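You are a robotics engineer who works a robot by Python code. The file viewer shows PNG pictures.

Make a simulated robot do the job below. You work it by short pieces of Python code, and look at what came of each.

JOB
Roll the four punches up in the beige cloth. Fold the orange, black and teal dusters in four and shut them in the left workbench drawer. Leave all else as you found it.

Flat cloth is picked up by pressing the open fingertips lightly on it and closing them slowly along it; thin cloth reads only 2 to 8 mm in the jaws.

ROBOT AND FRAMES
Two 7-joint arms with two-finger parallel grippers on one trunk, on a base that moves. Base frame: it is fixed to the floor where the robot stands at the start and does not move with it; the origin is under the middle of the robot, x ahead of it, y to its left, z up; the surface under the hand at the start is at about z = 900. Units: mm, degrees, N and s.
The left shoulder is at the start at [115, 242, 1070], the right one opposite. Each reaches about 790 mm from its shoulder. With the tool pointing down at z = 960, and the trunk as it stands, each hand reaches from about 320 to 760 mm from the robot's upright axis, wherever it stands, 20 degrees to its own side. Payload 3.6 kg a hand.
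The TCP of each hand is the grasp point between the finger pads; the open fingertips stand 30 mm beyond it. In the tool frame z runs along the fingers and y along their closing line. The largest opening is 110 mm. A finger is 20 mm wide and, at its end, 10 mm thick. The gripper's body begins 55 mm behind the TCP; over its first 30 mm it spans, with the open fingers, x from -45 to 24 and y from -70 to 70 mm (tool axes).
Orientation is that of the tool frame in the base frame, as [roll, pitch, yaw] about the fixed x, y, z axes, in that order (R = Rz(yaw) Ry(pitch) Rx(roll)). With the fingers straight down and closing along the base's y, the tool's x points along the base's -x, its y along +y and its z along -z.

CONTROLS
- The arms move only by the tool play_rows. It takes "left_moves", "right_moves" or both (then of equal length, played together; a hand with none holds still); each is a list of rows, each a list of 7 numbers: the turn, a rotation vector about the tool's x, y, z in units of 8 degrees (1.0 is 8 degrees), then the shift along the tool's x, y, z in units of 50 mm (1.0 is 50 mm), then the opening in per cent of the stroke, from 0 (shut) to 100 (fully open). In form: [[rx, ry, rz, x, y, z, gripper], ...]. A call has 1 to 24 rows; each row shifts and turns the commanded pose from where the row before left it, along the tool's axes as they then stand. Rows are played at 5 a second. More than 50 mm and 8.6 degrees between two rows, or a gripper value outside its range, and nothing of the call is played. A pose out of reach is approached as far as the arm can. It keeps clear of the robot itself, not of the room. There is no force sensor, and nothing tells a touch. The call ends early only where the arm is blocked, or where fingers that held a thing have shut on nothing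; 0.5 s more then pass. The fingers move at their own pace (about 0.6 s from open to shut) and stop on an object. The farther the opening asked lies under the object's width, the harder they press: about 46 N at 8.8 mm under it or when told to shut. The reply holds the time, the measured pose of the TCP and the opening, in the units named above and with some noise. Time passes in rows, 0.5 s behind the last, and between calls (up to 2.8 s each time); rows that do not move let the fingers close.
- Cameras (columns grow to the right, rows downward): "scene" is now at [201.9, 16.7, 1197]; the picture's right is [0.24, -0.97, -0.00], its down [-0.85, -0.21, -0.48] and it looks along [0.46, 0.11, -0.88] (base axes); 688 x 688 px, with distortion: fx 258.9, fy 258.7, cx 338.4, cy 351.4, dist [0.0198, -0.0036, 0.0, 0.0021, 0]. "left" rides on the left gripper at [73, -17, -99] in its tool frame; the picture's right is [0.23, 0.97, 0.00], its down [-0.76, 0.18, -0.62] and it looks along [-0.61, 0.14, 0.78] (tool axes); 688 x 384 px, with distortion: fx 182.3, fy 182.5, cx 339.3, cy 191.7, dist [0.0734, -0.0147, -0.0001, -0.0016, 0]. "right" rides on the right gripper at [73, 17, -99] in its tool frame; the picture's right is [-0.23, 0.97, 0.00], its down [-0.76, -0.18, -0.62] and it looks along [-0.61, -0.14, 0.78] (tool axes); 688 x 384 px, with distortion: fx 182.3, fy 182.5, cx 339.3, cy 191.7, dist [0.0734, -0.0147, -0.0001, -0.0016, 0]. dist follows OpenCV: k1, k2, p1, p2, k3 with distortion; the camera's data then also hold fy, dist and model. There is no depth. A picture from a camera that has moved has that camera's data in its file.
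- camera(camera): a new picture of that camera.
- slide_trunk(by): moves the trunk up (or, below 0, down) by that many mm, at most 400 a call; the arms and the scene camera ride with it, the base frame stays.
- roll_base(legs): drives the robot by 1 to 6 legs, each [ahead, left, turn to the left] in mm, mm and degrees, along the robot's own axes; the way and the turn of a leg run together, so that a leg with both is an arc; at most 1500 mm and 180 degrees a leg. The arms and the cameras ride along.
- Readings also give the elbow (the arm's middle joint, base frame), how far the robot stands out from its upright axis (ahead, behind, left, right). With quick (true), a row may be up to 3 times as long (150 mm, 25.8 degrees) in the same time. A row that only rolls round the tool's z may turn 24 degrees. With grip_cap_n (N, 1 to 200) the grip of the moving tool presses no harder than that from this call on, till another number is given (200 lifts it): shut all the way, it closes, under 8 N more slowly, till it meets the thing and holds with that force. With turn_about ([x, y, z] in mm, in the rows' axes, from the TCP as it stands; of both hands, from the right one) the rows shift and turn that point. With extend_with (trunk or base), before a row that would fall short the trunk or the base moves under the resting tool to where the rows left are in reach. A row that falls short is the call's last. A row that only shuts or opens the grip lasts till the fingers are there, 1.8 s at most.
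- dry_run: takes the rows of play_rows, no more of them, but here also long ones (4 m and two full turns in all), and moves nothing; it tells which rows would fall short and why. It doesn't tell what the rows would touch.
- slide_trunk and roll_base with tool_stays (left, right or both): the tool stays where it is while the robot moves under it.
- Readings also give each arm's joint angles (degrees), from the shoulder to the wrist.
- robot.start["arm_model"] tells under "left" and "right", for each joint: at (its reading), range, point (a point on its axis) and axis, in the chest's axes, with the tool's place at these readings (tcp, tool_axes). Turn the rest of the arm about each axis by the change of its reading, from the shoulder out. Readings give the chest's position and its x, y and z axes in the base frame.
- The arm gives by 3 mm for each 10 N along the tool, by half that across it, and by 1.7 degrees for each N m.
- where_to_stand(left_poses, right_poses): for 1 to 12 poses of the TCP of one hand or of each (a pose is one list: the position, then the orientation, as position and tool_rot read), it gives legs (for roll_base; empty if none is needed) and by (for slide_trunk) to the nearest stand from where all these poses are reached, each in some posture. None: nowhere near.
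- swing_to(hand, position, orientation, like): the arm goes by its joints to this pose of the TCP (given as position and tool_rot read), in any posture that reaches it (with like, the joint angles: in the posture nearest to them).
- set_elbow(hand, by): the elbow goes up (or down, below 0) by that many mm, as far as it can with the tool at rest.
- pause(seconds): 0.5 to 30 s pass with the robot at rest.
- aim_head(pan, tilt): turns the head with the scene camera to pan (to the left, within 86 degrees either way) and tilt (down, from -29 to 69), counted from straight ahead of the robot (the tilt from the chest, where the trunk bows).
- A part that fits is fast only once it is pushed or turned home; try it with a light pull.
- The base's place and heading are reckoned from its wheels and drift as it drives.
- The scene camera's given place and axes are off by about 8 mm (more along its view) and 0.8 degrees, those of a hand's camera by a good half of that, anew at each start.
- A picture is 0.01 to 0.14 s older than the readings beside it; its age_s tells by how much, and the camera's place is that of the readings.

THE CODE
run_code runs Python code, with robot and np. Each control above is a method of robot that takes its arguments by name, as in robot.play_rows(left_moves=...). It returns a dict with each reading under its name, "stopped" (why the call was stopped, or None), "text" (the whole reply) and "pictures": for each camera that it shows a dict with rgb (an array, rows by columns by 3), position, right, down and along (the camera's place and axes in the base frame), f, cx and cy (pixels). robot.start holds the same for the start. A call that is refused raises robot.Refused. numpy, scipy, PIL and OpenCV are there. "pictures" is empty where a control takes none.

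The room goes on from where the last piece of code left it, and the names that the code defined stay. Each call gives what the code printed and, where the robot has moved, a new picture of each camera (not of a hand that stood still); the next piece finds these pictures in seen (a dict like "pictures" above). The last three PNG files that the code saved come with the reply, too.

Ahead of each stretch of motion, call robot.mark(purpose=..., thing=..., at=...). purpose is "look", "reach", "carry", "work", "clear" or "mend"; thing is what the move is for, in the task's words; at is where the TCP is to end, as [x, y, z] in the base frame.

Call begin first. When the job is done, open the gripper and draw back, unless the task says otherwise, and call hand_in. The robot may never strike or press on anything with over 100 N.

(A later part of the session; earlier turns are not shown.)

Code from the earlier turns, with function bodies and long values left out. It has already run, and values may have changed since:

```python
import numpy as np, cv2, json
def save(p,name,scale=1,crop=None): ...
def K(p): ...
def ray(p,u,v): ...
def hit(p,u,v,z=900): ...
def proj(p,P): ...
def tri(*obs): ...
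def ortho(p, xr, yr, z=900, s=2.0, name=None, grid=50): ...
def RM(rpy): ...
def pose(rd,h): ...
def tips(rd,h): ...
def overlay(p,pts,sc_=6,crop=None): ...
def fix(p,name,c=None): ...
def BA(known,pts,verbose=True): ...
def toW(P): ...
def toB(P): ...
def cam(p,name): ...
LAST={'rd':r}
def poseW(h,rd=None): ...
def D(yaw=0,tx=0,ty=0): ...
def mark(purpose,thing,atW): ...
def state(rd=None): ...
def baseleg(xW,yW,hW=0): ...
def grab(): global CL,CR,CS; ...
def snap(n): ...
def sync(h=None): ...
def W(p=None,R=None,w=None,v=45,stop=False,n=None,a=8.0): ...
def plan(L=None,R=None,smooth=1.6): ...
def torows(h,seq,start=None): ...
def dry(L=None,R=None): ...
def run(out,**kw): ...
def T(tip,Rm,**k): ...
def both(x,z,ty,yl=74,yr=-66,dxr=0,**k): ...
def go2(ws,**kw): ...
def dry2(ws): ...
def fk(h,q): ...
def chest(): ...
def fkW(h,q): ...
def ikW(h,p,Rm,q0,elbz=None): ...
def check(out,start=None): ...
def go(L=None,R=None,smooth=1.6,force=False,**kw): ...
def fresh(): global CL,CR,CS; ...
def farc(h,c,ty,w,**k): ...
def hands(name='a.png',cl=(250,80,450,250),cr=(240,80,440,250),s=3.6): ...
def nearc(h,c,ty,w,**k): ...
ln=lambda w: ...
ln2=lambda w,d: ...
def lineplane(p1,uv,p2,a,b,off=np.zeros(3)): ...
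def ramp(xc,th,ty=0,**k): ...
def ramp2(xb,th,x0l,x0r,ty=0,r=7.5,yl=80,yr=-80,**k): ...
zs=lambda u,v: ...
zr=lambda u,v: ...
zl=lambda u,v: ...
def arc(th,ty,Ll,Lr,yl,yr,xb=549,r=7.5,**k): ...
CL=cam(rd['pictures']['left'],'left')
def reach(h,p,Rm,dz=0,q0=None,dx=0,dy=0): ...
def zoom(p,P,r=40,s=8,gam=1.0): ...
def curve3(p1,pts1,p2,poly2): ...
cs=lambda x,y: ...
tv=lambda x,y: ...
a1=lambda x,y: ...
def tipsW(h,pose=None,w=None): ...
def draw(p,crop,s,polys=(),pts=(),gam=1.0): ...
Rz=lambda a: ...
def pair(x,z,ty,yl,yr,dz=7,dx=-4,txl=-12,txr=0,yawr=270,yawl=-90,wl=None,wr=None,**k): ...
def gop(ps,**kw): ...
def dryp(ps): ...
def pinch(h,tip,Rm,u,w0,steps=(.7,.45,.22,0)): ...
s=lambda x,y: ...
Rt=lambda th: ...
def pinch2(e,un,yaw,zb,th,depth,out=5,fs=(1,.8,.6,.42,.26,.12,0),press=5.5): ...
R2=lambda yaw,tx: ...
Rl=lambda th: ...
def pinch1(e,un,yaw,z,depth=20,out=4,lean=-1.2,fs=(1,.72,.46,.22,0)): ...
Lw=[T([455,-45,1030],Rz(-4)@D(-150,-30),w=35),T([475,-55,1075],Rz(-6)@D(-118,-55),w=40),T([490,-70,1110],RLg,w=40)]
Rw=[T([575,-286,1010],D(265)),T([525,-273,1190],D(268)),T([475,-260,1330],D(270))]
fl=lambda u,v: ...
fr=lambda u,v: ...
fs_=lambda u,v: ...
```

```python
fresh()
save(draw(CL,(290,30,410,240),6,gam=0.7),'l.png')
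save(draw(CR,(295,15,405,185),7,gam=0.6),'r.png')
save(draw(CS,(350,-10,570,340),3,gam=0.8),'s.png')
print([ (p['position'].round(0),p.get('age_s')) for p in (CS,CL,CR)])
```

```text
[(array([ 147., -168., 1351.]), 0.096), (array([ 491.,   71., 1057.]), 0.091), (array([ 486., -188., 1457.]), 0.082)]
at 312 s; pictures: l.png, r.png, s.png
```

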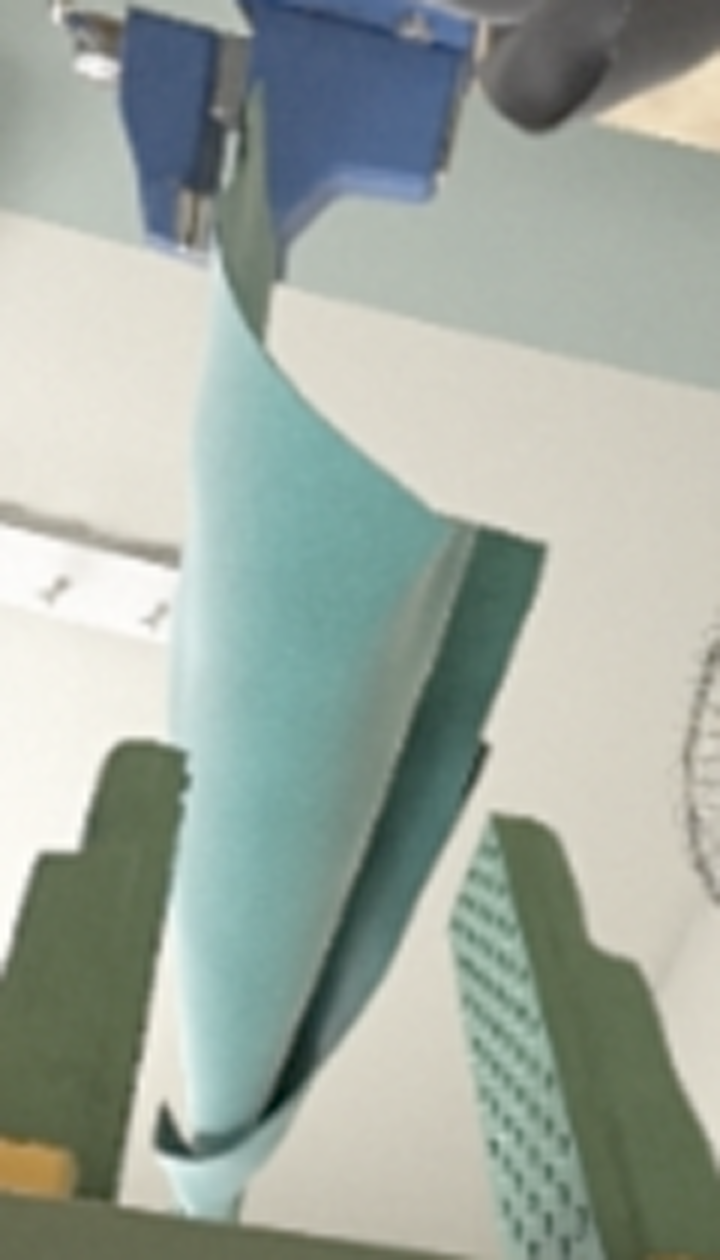

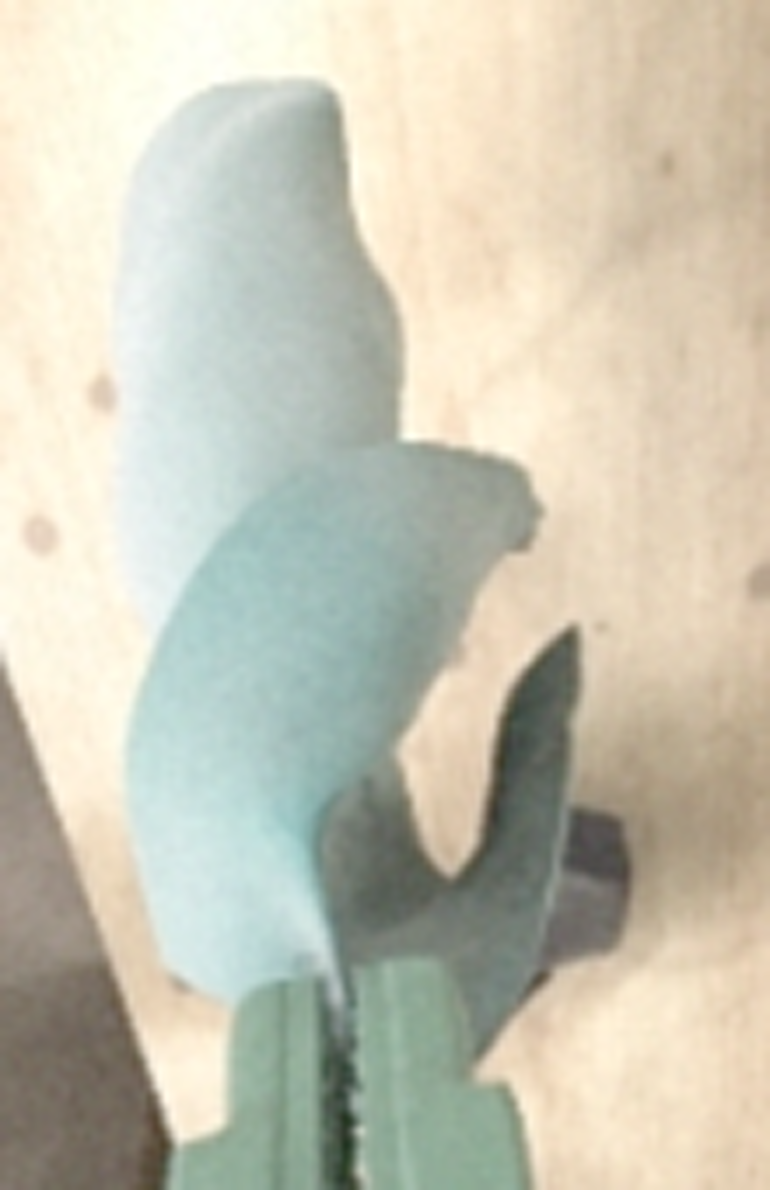

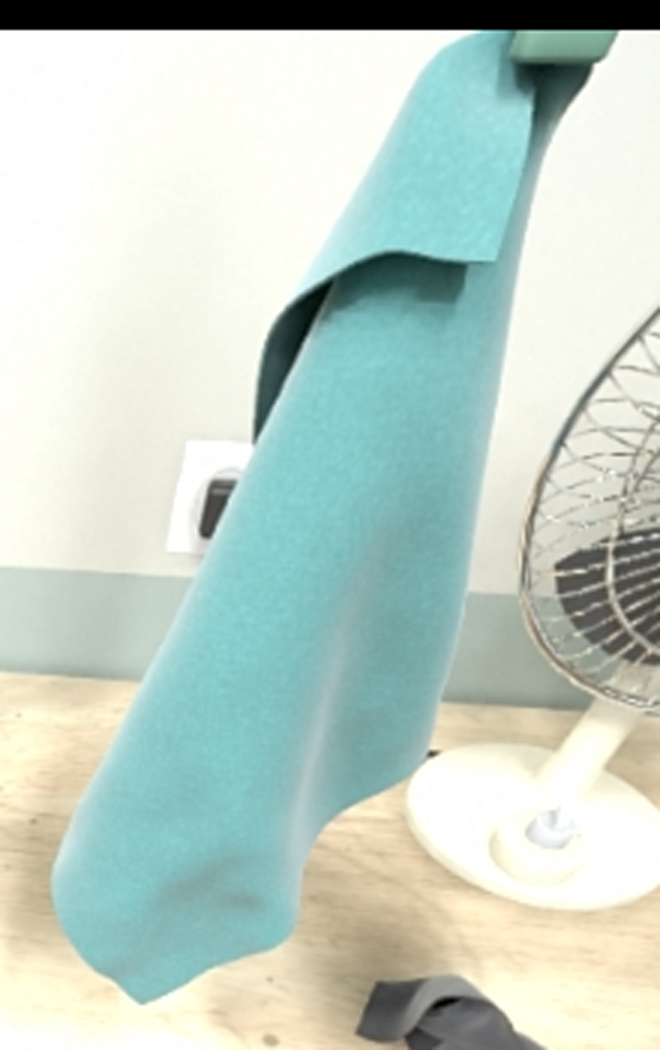

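```python
for _ in range(3):
    fresh()
ims=[]
ims.append(draw(CL,(290,30,410,240),5,gam=0.7))
fresh()
ims.append(draw(CL,(290,30,410,240),5,gam=0.7))
save(np.hstack(ims),'l.png')
save(draw(CR,(295,15,405,185),7,gam=0.6),'r.png')
print('B',tri(fl(487,745),fr(577,628)))
print('C',tri(fl(547,543),fr(520,550)),tri(fl(547,543),fr(540,515)),tri(fl(547,543),fr(465,655)))
print(LAST['rd']['t'] if 't' in LAST['rd'] else '')
```

```text
B (array([ 528. , -273.2, 1141.1]), [2.2, 2.2])
C (array([ 525. , -267.4, 1081.2]), [4.2, 4.2]) (array([ 527.6, -261.3, 1081. ]), [0.9, 0.9]) (array([ 517.2, -287.2, 1082.6]), [14.1, 14.1])
307.7
at 312 s; pictures: l.png, r.png
```

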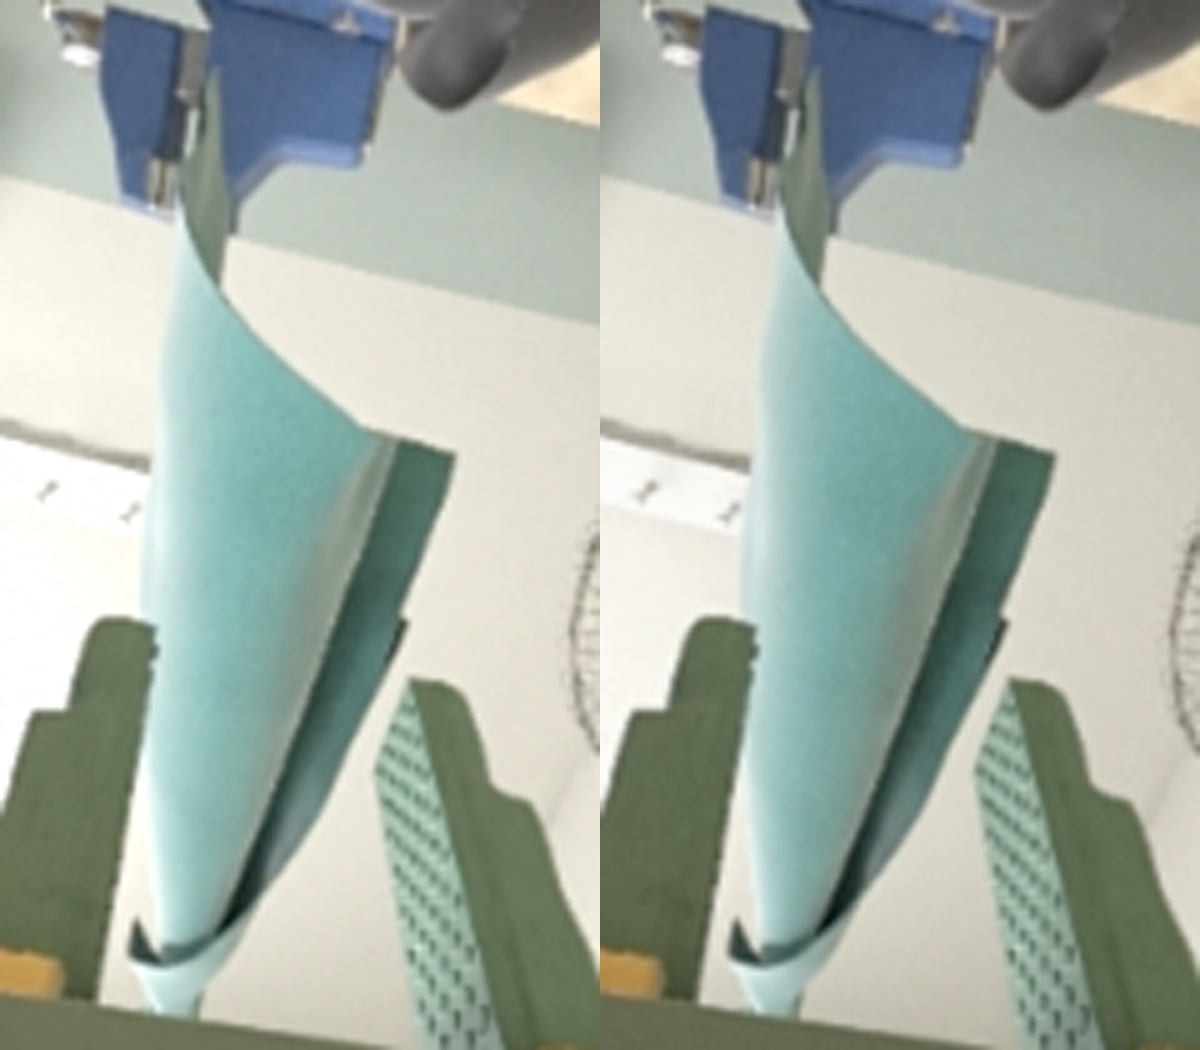

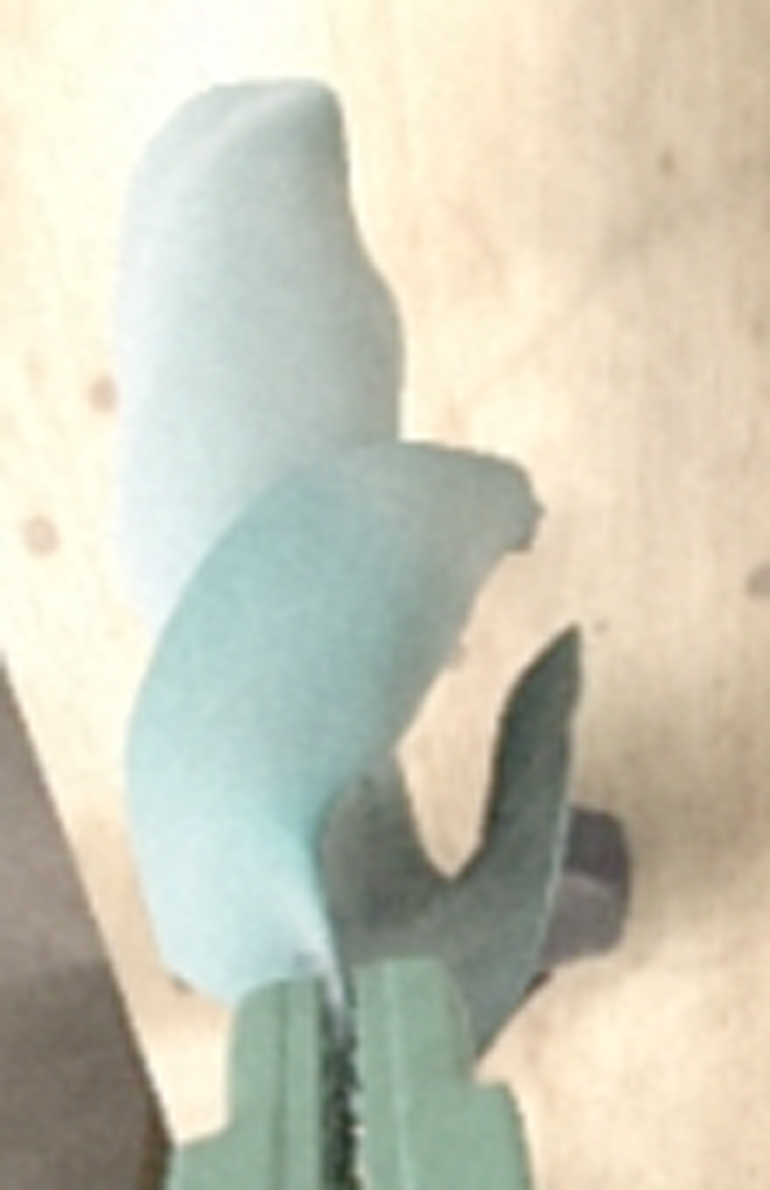

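```python
RLg=Rz(-15)@D(-90,-80)
mark('reach','teal duster second corner',[495,-195,1098])
Lw=[T([506,-135,1098],RLg,w=34)]
Rw=[T([475,-260,1330],D(343),a=6.5)]
out=plan(Lw,Rw); print(len(out['left']),check(out))
print(reach('right',Rw[-1]['p'],D(343)))
if check(out):
    run(out); robot.pause(seconds=1.5)
```

```text
12 True
(array([ 147.,    9., -113.,   60.,  -91.,  133., -166.]), 0.0, array([ 272., -442., 1453.]))
left [ 513.3 -106.9 1103.6] err [-0.3 -0.4  0.4] rot 0.3 w 33.4 rows 12 q [60, 28, -42, 78, 155, -94, -42]
right [ 474.7 -260.8 1360.6] err [-0.3 -0.8  0.6] rot 0.4 w 2.4 rows 12 q [147, 10, -113, 60, -90, 133, -166]
at 317 s; pictures: scene, right, left
```

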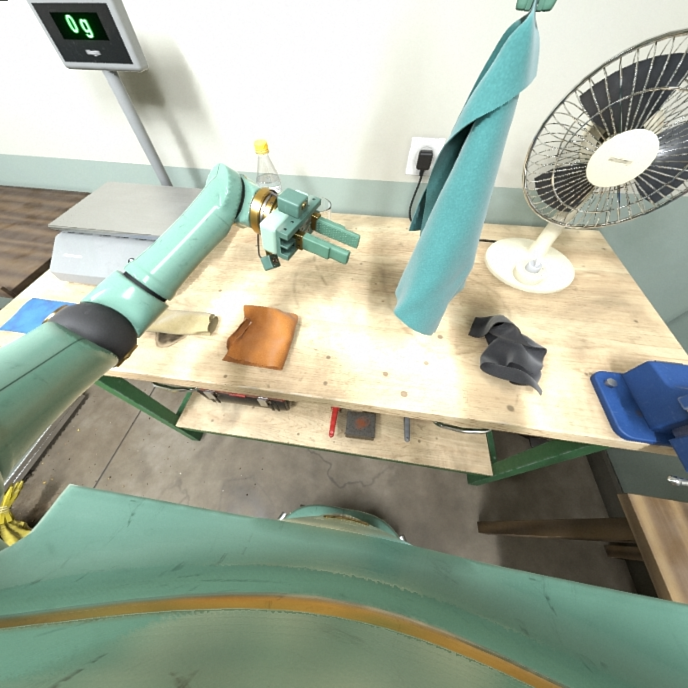

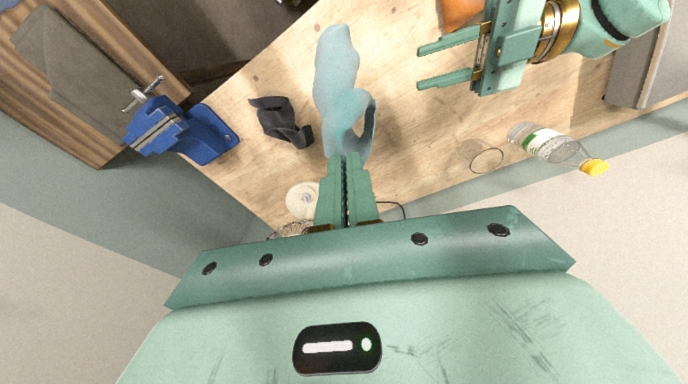

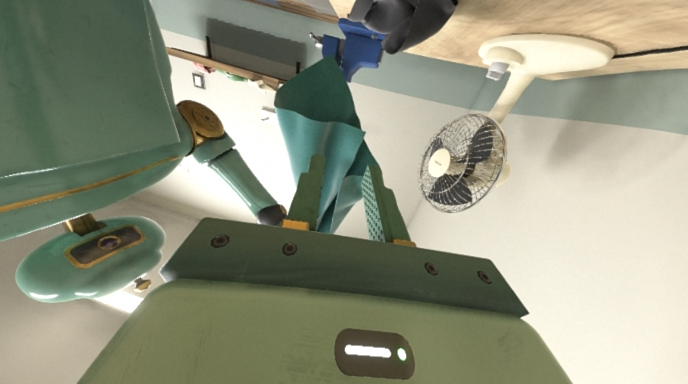

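```python
fresh()
save(draw(CL,(265,45,405,240),6,gam=0.6),'l.png')
save(draw(CR,(295,15,405,185),7,gam=0.7),'r.png')
save(draw(CS,(380,90,530,340),5,gam=0.7),'s.png')
```

```text
at 318 s; pictures: l.png, r.png, s.png
```

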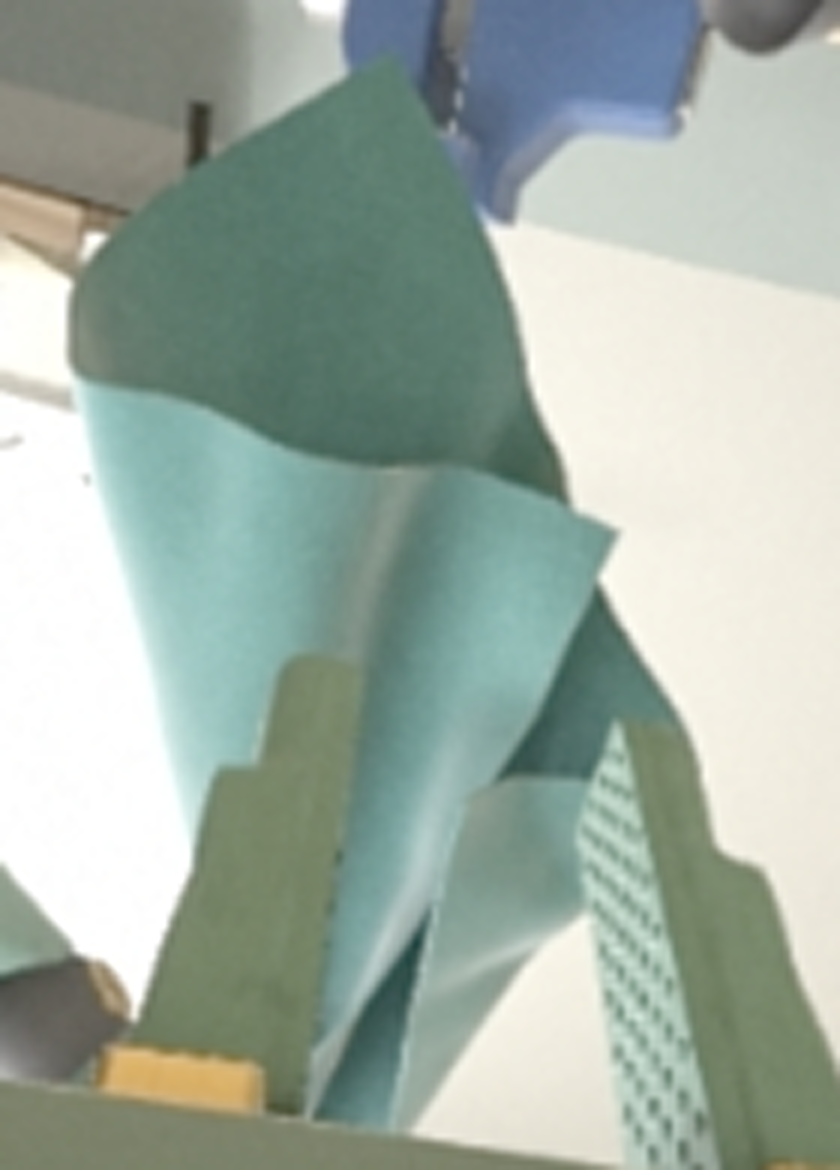

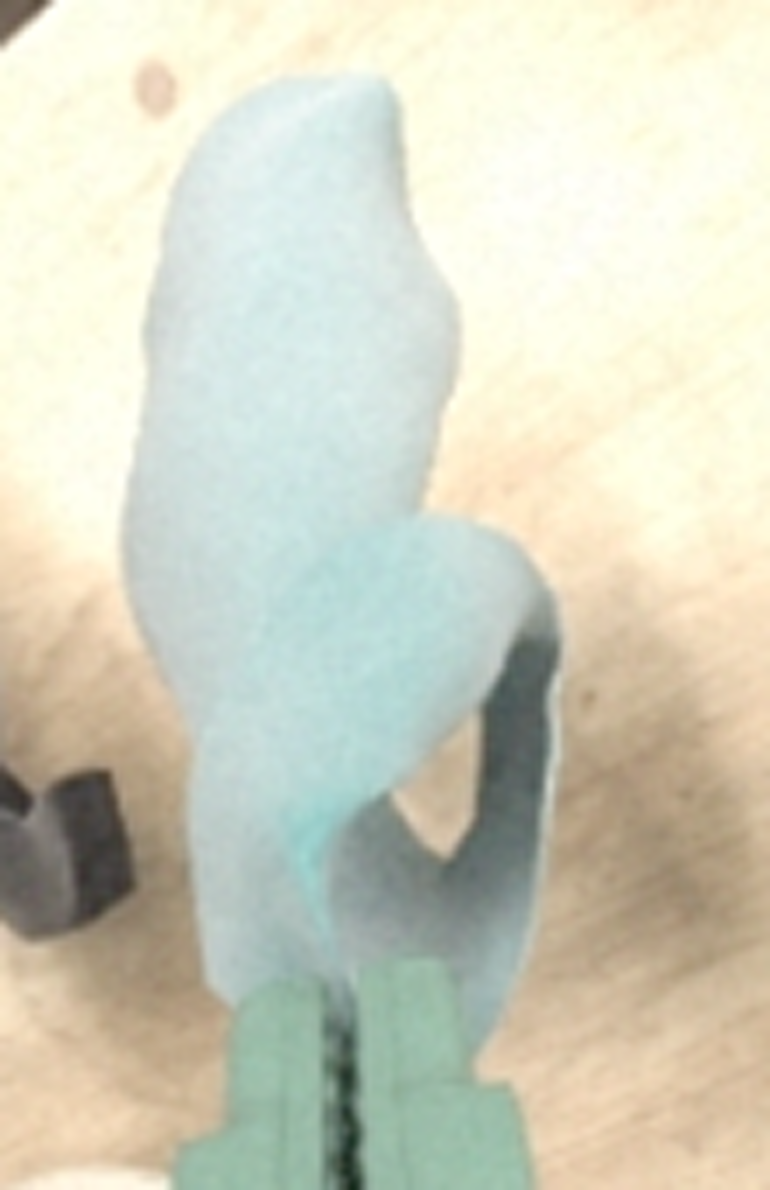

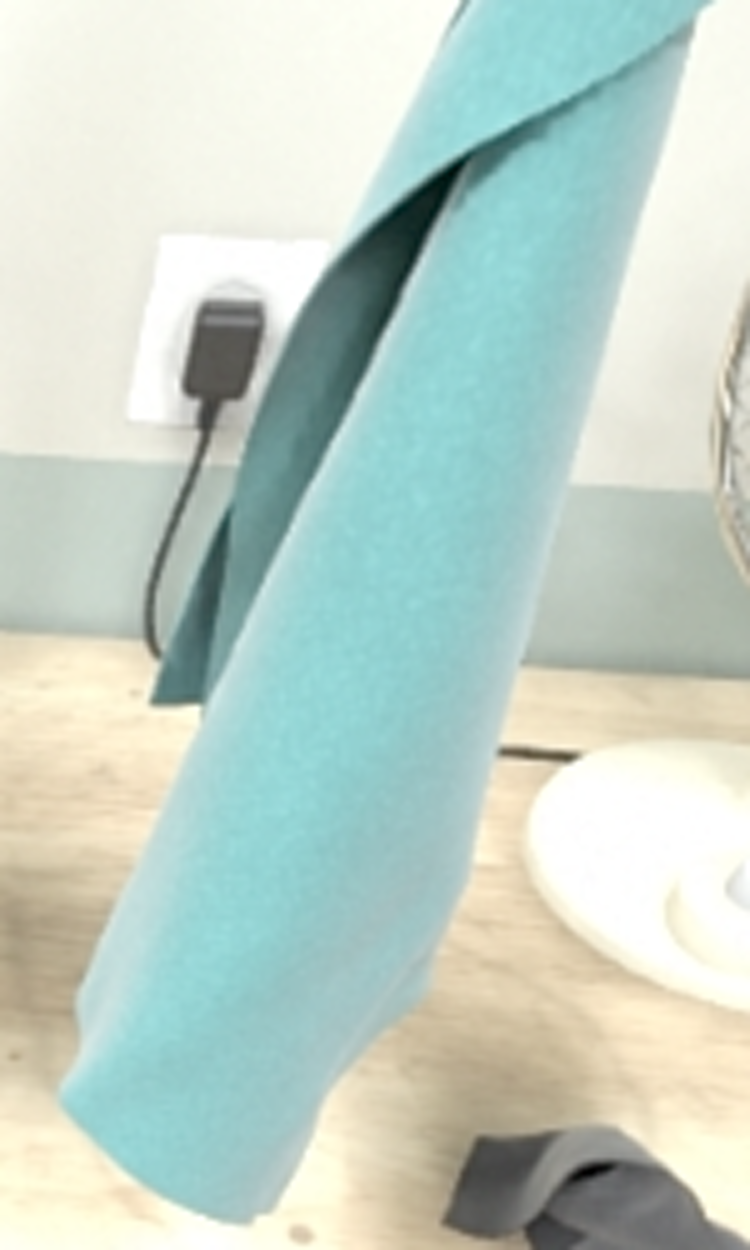

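```python
fl=lambda u,v:(CL,265+u/6-0.5,45+v/6-0.5)
fs_=lambda u,v:(CS,380+u/5-0.5,90+v/5-0.5)
print('C?',tri(fl(618,532),fs_(150,703)))
print('B?',tri(fl(470,795),fs_(150,703)))
print('B r',tri(fl(470,795),fr(550,600)),tri(fl(470,795),fr(558,640)))
print('bottom',tri(fl(392,55),fs_(80,1010)),tri(fl(392,55),fs_(62,1100)),tri(fl(392,55),fs_(430,990)))
# C ray
o,d=ray(*fl(618,532))
for z in (1076,1080,1084,1088):
    P=o+d*(z-o[2])/d[2]; print(P.round(1),(proj(CS,P[None])[0]-[380,90]+.5)*5,(proj(CR,P[None])[0]-[295,15]+.5)*7)
for y in (-200,-215,-230,-245,-260):
    P=o+d*(y-o[1])/d[1]; print(P.round(1),((proj(CS,P[None])[0]-[380,90]+.5)*5).round(),((proj(CR,P[None])[0]-[295,15]+.5)*7).round())
```

```text
C? (array([ 524. , -222. , 1100.6]), [25.1, 25.1])
B? (array([ 497.9, -215.5, 1141.2]), [3.3, 3.3])
B r (array([ 495.5, -217.6, 1139. ]), [0.5, 0.5]) (array([ 499.2, -219.4, 1140.9]), [3.5, 3.5])
bottom (array([ 470.2, -208. , 1032. ]), [19.4, 19.4]) (array([ 459.1, -210.8, 1020.3]), [4.7, 4.7]) (array([ 453.2, -303.4, 1039.8]), [42.2, 42.2])
[ 512.2 -203.4 1076. ] [ 68.1 875.2] [592.8 574.3]
[ 510.8 -229.9 1080. ] [152.8 874.8] [501.1 630. ]
[ 509.5 -256.4 1084. ] [240.4 874.4] [412.4 683.5]
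[ 508.1 -282.9 1088. ] [331.  873.9] [326.5 735. ]
[ 512.4 -200.  1075.5] [ 57. 875.] [605. 567.]
[ 511.6 -215.  1077.7] [105. 875.] [552. 599.]
[ 510.8 -230.  1080. ] [153. 875.] [501. 630.]
[ 510.1 -245.  1082.3] [202. 875.] [450. 661.]
[ 509.3 -260.  1084.5] [253. 874.] [401. 691.]
at 318 s; pictures: none, as the robot has not moved
```

```python
poly=[fl(*p)[1:] for p in [(80,378),(150,392),(200,405),(260,437),(320,460),(400,465),(470,468),(540,495),(618,532)]]
pts=[fr(*p)[1:] for p in [(385,80),(402,130),(410,220),(435,270),(460,320),(452,380),(435,450),(420,510)]]
print(curve3(CR,pts,CL,poly))
G=np.array([474.7,-260.8,1331])
for uv in poly:
    o,d=ray(CL,*uv)
    ts=np.arange(150,400,1.); P=o+ts[:,None]*d; r=np.linalg.norm(P-G,axis=1)
    print([ (P[np.argmin(abs(r-k))].round(0).tolist()) for k in (250,254,258)])
```

```text
[[ 402.1 -206.9 1077.2    3.1]
 [ 410.8 -207.3 1075.6    0.2]
 [ 424.8 -212.6 1075.6    0.1]
 [ 435.4 -211.6 1076.8    0.1]
 [ 446.3 -210.6 1078.2    0.1]
 [ 455.4 -217.3 1079.     0.1]
 [ 466.  -227.1 1077.8    0.2]
 [ 475.6 -236.2 1076.9    0.1]]
[[384.0, -247.0, 1082.0], [384.0, -247.0, 1082.0], [384.0, -247.0, 1082.0]]
[[395.0, -257.0, 1082.0], [395.0, -257.0, 1082.0], [395.0, -257.0, 1082.0]]
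[[404.0, -265.0, 1083.0], [404.0, -265.0, 1083.0], [400.0, -274.0, 1084.0]]
[[416.0, -275.0, 1088.0], [401.0, -314.0, 1094.0], [394.0, -333.0, 1097.0]]
[[415.0, -327.0, 1097.0], [449.0, -224.0, 1081.0], [453.0, -211.0, 1079.0]]
[[439.0, -328.0, 1093.0], [434.0, -348.0, 1096.0], [431.0, -362.0, 1098.0]]
[[470.0, -273.0, 1081.0], [476.0, -245.0, 1078.0], [479.0, -227.0, 1075.0]]
[[481.0, -330.0, 1091.0], [478.0, -352.0, 1094.0], [494.0, -224.0, 1076.0]]
[[505.0, -344.0, 1097.0], [511.0, -235.0, 1081.0], [503.0, -376.0, 1102.0]]
at 318 s; pictures: none, as the robot has not moved
```

```python
TH2=(CS,CL,CR); obsC=fl(618,532)
RLg=Rz(-50)@D(-90,-80); f=RLg[:,2]; print(f.round(2),RLg[:,1].round(2))
tg=np.array([489,-240.5,1093.])
Lw=[T(tg-48*f,RLg,w=44)]
out=plan(Lw); print(len(out['left']),check(out))
print(reach('left',T(tg,RLg)['p'],RLg))
if check(out):
    run(out); fresh()
    save(draw(CL,(265,45,425,240),6,gam=0.6,pts=[[510.5,-235,1081]]),'l.png')
    save(draw(CR,(295,15,465,185),6,gam=0.7),'r.png')
```

```text
[-0.8 -0.6 -0.2] [ 0.6 -0.8 -0. ]
DRY: left hand would fall short: row 4, 5 (row 4: joint 4, 5, 6 at its end (1 is at the shoulder); short by 8.0 mm and 4.0 degrees; the last pose is in reach with the trunk moved by -150.0 mm; with extend_with the robot looks for a place from which the rows are in reach)
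5 False
(array([  84.,  -14.,  -18.,    8.,  163., -163.,  -28.]), 15.5, array([ 364.,  -19., 1184.]))
DRY: left hand would fall short: row 4, 5 (row 4: joint 4, 5, 6 at its end (1 is at the shoulder); short by 8.0 mm and 4.0 degrees; the last pose is in reach with the trunk moved by -150.0 mm; with extend_with the robot looks for a place from which the rows are in reach)
at 318 s; pictures: scene
```

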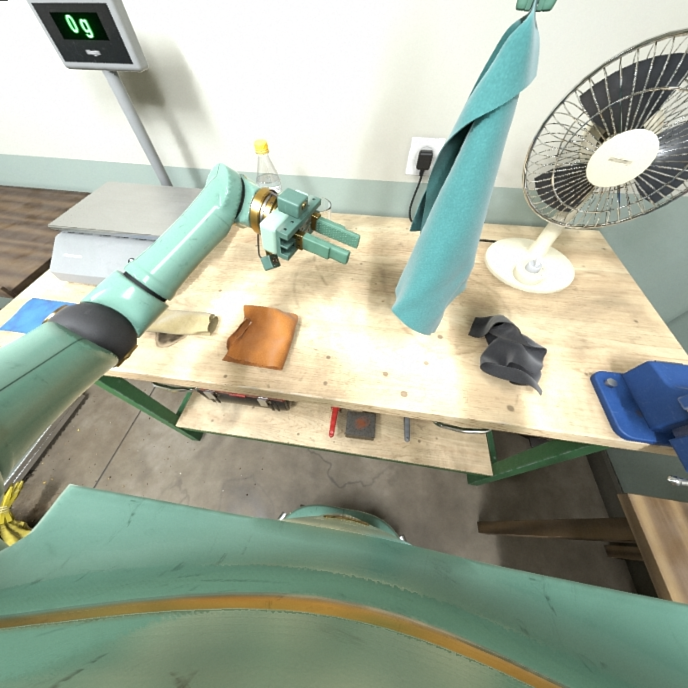

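```python
for tip in ([475,-260,1330],[430,-200,1330],[420,-160,1330],[400,-130,1330],[440,-130,1330],[440,-130,1290],[420,-160,1290]):
    for yw in (343,360,375):
        q,e,el=reach('right',np.array(tip)+[0,0,30],D(yw))
        print(tip,yw,q,e)
for p in ([440,-180,1093],[430,-140,1093],[450,-110,1093],[450,-110,1053]):
    for a in (-30,-40,-50):
        Rm=Rz(a)@D(-90,-80)
        print(p,a,reach('left',T(np.array(p)-45*Rm[:,2],Rm)['p'],Rm)[:2],reach('left',T(p,Rm)['p'],Rm)[:2])
```

```text
[475, -260, 1330] 343 [ 147.    9. -113.   59.  -91.  133. -166.] 0.0
[475, -260, 1330] 360 [ 146.   14. -109.   67.  -90.  126. -171.] 18.2
[475, -260, 1330] 375 [ 145.   19. -103.   77.  -90.  118. -171.] 44.5
[430, -200, 1330] 343 [ 148.    6. -107.   65.  -87.  130. -153.] 0.0
[430, -200, 1330] 360 [ 148.    6. -106.   65.  -87.  131. -170.] 0.0
[430, -200, 1330] 375 [ 144.   11.  -99.   73.  -90.  124. -171.] 22.7
[420, -160, 1330] 343 [ 148.   -1. -105.   60.  -86.  131. -151.] 0.0
[420, -160, 1330] 360 [ 147.   -0. -105.   60.  -87.  131. -168.] 0.0
[420, -160, 1330] 375 [ 144.    4.  -97.   68.  -90.  126. -171.] 18.1
[400, -130, 1330] 343 [ 148.   -4. -103.   59.  -85.  130. -147.] 0.0
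[400, -130, 1330] 360 [ 148.   -4. -103.   59.  -85.  131. -164.] 0.0
[400, -130, 1330] 375 [ 145.   -1.  -96.   64.  -90.  128. -171.] 11.5
[440, -130, 1330] 343 [ 146.  -10. -109.   45.  -88.  136. -160.] 0.0
[440, -130, 1330] 360 [ 145.   -7. -104.   49.  -90.  133. -171.] 6.4
[440, -130, 1330] 375 [ 143.   -1.  -98.   60.  -90.  124. -171.] 26.8
[440, -130, 1290] 343 [ 142.   -5. -105.   57.  -87.  125. -147.] 0.0
[440, -130, 1290] 360 [ 142.   -5. -104.   57.  -87.  126. -164.] 0.0
[440, -130, 1290] 375 [ 140.   -2.  -99.   63.  -90.  122. -171.] 11.6
[420, -160, 1290] 343 [ 143.    3. -102.   70.  -86.  122. -141.] 0.0
[420, -160, 1290] 360 [ 143.    3. -102.   70.  -86.  123. -158.] 0.0
[420, -160, 1290] 375 [ 141.    4.  -98.   71.  -90.  124. -171.] 2.4
[440, -180, 1093] -30 (array([  59.,   20.,  -34.,   75.,  163., -119.,  -30.]), 0.0) (array([  61.,   23.,  -47.,   81.,  161., -102.,  -40.]), 0.0)
[440, -180, 1093] -40 (array([  58.,    9.,  -23.,   67.,  163., -139.,  -17.]), 23.0) (array([  56.,    6.,  -26.,   71.,  163., -136.,  -17.]), 6.3)
[440, -180, 1093] -50 (array([  62.,    5.,  -25.,   61.,  163., -142.,  -19.]), 51.1) (array([  58.,    5.,  -29.,   68.,  163., -138.,  -19.]), 35.7)
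[430, -140, 1093] -30 (array([  51.,   18.,  -20.,   80.,  163., -130.,  -17.]), 8.1) (array([  57.,   27.,  -41.,   85.,  163., -107.,  -36.]), 0.0)
[430, -140, 1093] -40 (array([  55.,   16.,  -23.,   76.,  163., -133.,  -19.]), 36.3) (array([  53.,   14.,  -26.,   80.,  163., -131.,  -19.]), 19.0)
[430, -140, 1093] -50 (array([  58.,   13.,  -27.,   71.,  163., -136.,  -21.]), 63.8) (array([  55.,   13.,  -30.,   78.,  163., -132.,  -21.]), 47.8)
[450, -110, 1093] -30 (array([  53.,   20.,  -18.,   77.,  163., -133.,  -18.]), 21.6) (array([  51.,   17.,  -21.,   80.,  163., -131.,  -18.]), 3.8)
[450, -110, 1093] -40 (array([  56.,   18.,  -21.,   72.,  163., -136.,  -20.]), 49.5) (array([  54.,   16.,  -24.,   78.,  163., -132.,  -20.]), 32.9)
[450, -110, 1093] -50 (array([  60.,   15.,  -25.,   67.,  163., -139.,  -23.]), 76.5) (array([  56.,   16.,  -28.,   76.,  163., -133.,  -23.]), 61.4)
[450, -110, 1053] -30 (array([  50.,   20.,  -19.,   73.,  163., -135.,  -22.]), 17.2) (array([  49.,   18.,  -24.,   75.,  163., -131.,  -25.]), 0.0)
[450, -110, 1053] -40 (array([  55.,   17.,  -23.,   68.,  163., -138.,  -24.]), 44.4) (array([  52.,   16.,  -26.,   73.,  163., -135.,  -24.]), 28.2)
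[450, -110, 1053] -50 (array([  59.,   15.,  -27.,   62.,  163., -142.,  -27.]), 70.6) (array([  55.,   15.,  -30.,   71.,  163., -136.,  -27.]), 55.8)
at 318 s; pictures: none, as the robot has not moved
```

```python
res=[]
for tip in ([425,-185,1300],[425,-210,1300],[410,-220,1290],[430,-230,1280],[410,-250,1280],[400,-200,1280]):
    best=None
    for yw in range(343,400,3):
        q,e,el=reach('right',np.array(tip)+[0,0,30],D(yw))
        if e>0.1 or q[6]<-169: break
        best=yw
    C=np.array(tip)+Rz(best-343)@np.array([35.5,25.8,-249])
    ba=None
    for a in range(-10,-60,-2):
        Rm=Rz(a)@D(-90,-74); p=C+[0,0,10]
        r1=reach('left',T(p-25*Rm[:,2],Rm)['p'],Rm); r2=reach('left',T(p+18*Rm[:,2],Rm)['p'],Rm)
        if r1[1]>0.1 or r2[1]>0.1 or r1[0][4]>162: break
        ba=a
    print(tip,best,C.round(0),ba,'angle',90-(best-343)+ba)
```

```text
[425, -185, 1300] 367 [ 447. -147. 1051.] -28 angle 38
[425, -210, 1300] 367 [ 447. -172. 1051.] -30 angle 36
[410, -220, 1290] 370 [ 430. -181. 1041.] -34 angle 29
[430, -230, 1280] 370 [ 450. -191. 1031.] -32 angle 31
[410, -250, 1280] 373 [ 428. -210. 1031.] -36 angle 24
[400, -200, 1280] 376 [ 416. -159. 1031.] -32 angle 25
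at 318 s; pictures: none, as the robot has not moved
```

```python
RLg=Rz(-28)@D(-90,-74); f=RLg[:,2]
Cp=np.array([420,-230,1290])+Rz(24)@np.array([35.5,25.8,-249])
Lw=[T(Cp+[0,0,10]-55*f-4*RLg[:,1],RLg,w=40)]
Rw=[T([420,-230,1290],D(367),a=4,v=14)]
go(L=Lw,R=Rw); robot.pause(seconds=1.5)
print(Cp)
```

```text
left [ 476.9 -118.1 1074.6] err [ 0.1 -0.1  0.2] rot 0.3 w 39.4 rows 6 q [62, 26, -47, 77, 160, -106, -41]
right [ 419.4 -230.9 1319.8] err [-0.6 -0.9 -0.2] rot 0.2 w 2.2 rows 6 q [145, 16, -103, 81, -87, 122, -166]
[ 441.9 -192.  1041. ]
at 321 s; pictures: scene, right, left
```

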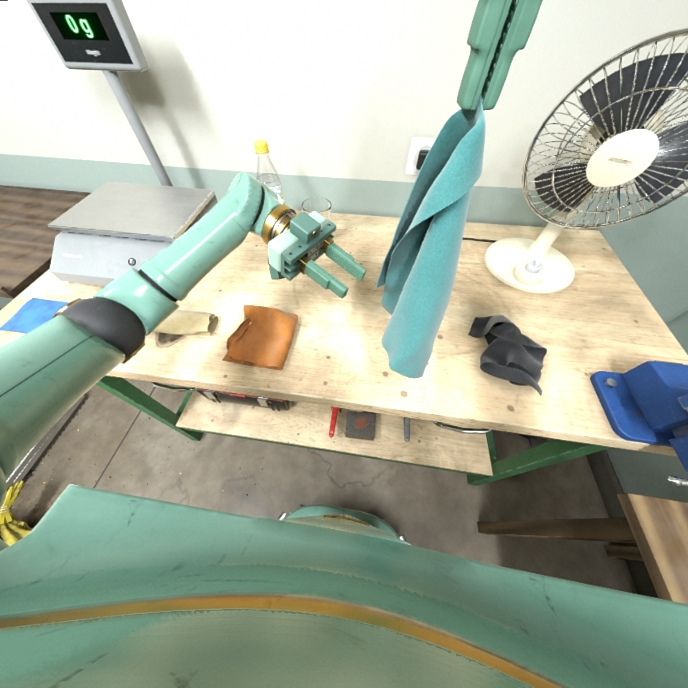

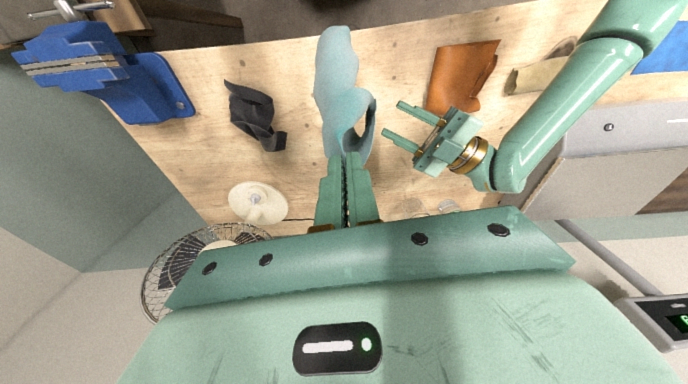

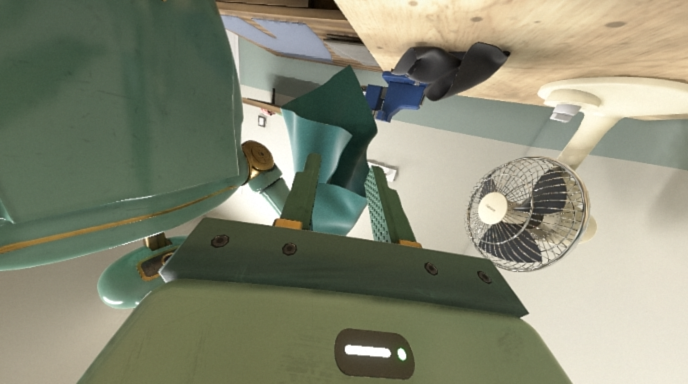

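```python
fresh()
save(draw(CL,(245,25,445,240),5,gam=0.6,pts=[Cp]),'l.png')
save(draw(CR,(295,5,465,185),6,gam=0.7,pts=[Cp]),'r.png')
save(draw(CS,(340,140,520,400),5,gam=0.7,pts=[Cp]),'s.png')
```

```text
at 323 s; pictures: l.png, r.png, s.png
```

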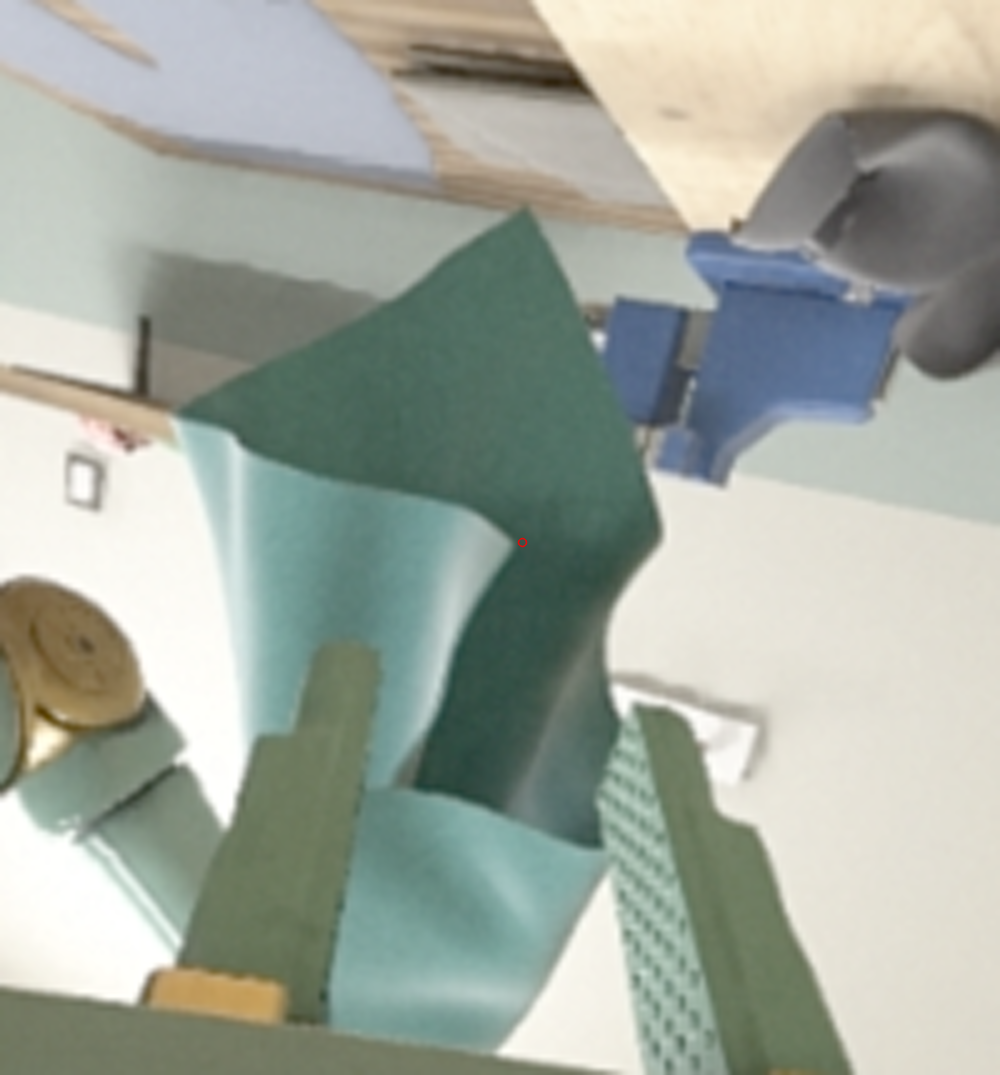

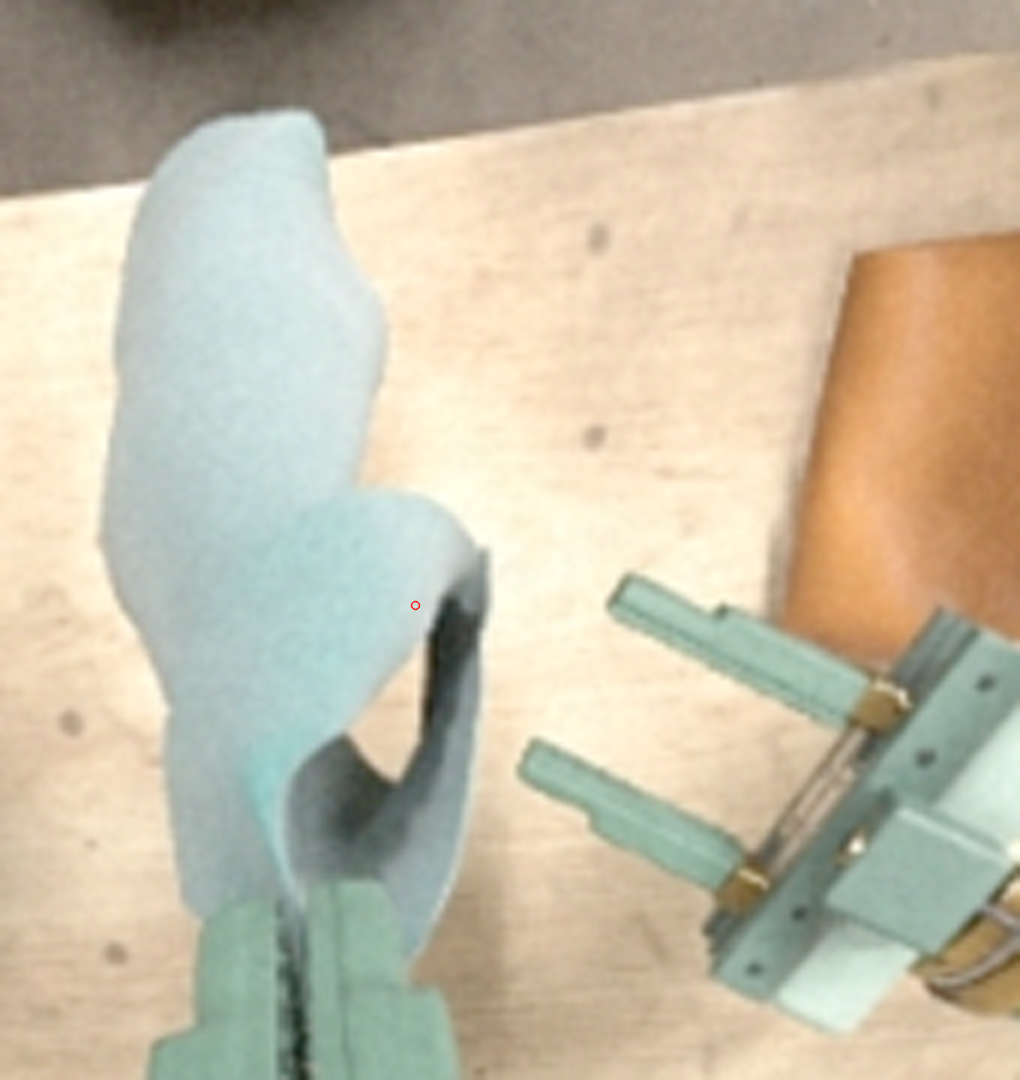

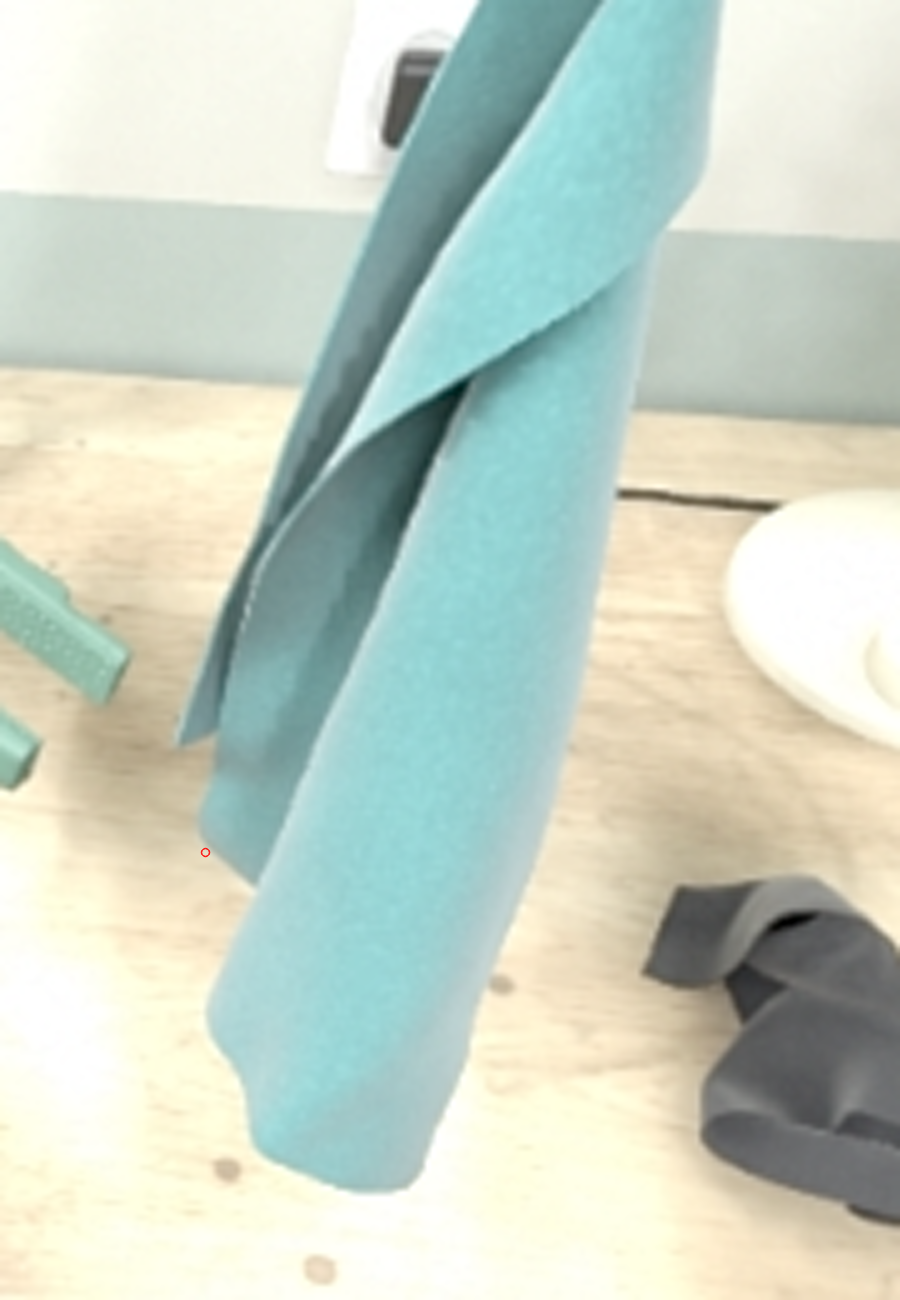

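```python
fl=lambda u,v:(CL,245+u/5-0.5,25+v/5-0.5)
o2,d2=ray(*obsC); G2=np.array([474.7,-260.8,1330.6]); G3=poseW('right')[0]-[0,0,30]
o2=G3+Rz(24)@(o2-G2); d2=Rz(24)@d2
o3,d3=ray(*fl(517,543))
A=sum(np.eye(3)-np.outer(d,d) for d in (d2,d3)); b=sum((np.eye(3)-np.outer(d,d))@o for o,d in((o2,d2),(o3,d3)))
Cc=np.linalg.solve(A,b); print(Cc.round(1))
P=o3+d3*(-194-o3[1])/d3[1]; print(P.round(1))
fh=np.array([f[0],f[1],0]);fh/=np.linalg.norm(fh); c=RLg[:,1]
tg=P+15*fh-7*c+[0,0,8.5]
mark('reach','teal duster second corner',tg-30*f)
go(L=[T(tg-22*f,RLg,w=37,v=25),T(tg,RLg,w=36,v=12)])
fresh()
save(draw(CL,(275,75,415,240),7,gam=0.6),'l.png')
save(draw(CR,(305,45,435,175),7,gam=0.7),'r.png')
save(draw(CS,(340,240,440,350),8,gam=0.7),'s.png')
```

```text
[ 441.1 -191.3 1040.5]
[ 439.9 -194.  1041.5]
left [ 440.3 -178.6 1058.2] err [ 0.1 -0.1 -0. ] rot 0.3 w 36.4 rows 4 q [57, 22, -48, 86, 149, -96, -40]
at 324 s; pictures: scene, left, l.png, r.png, s.png
```

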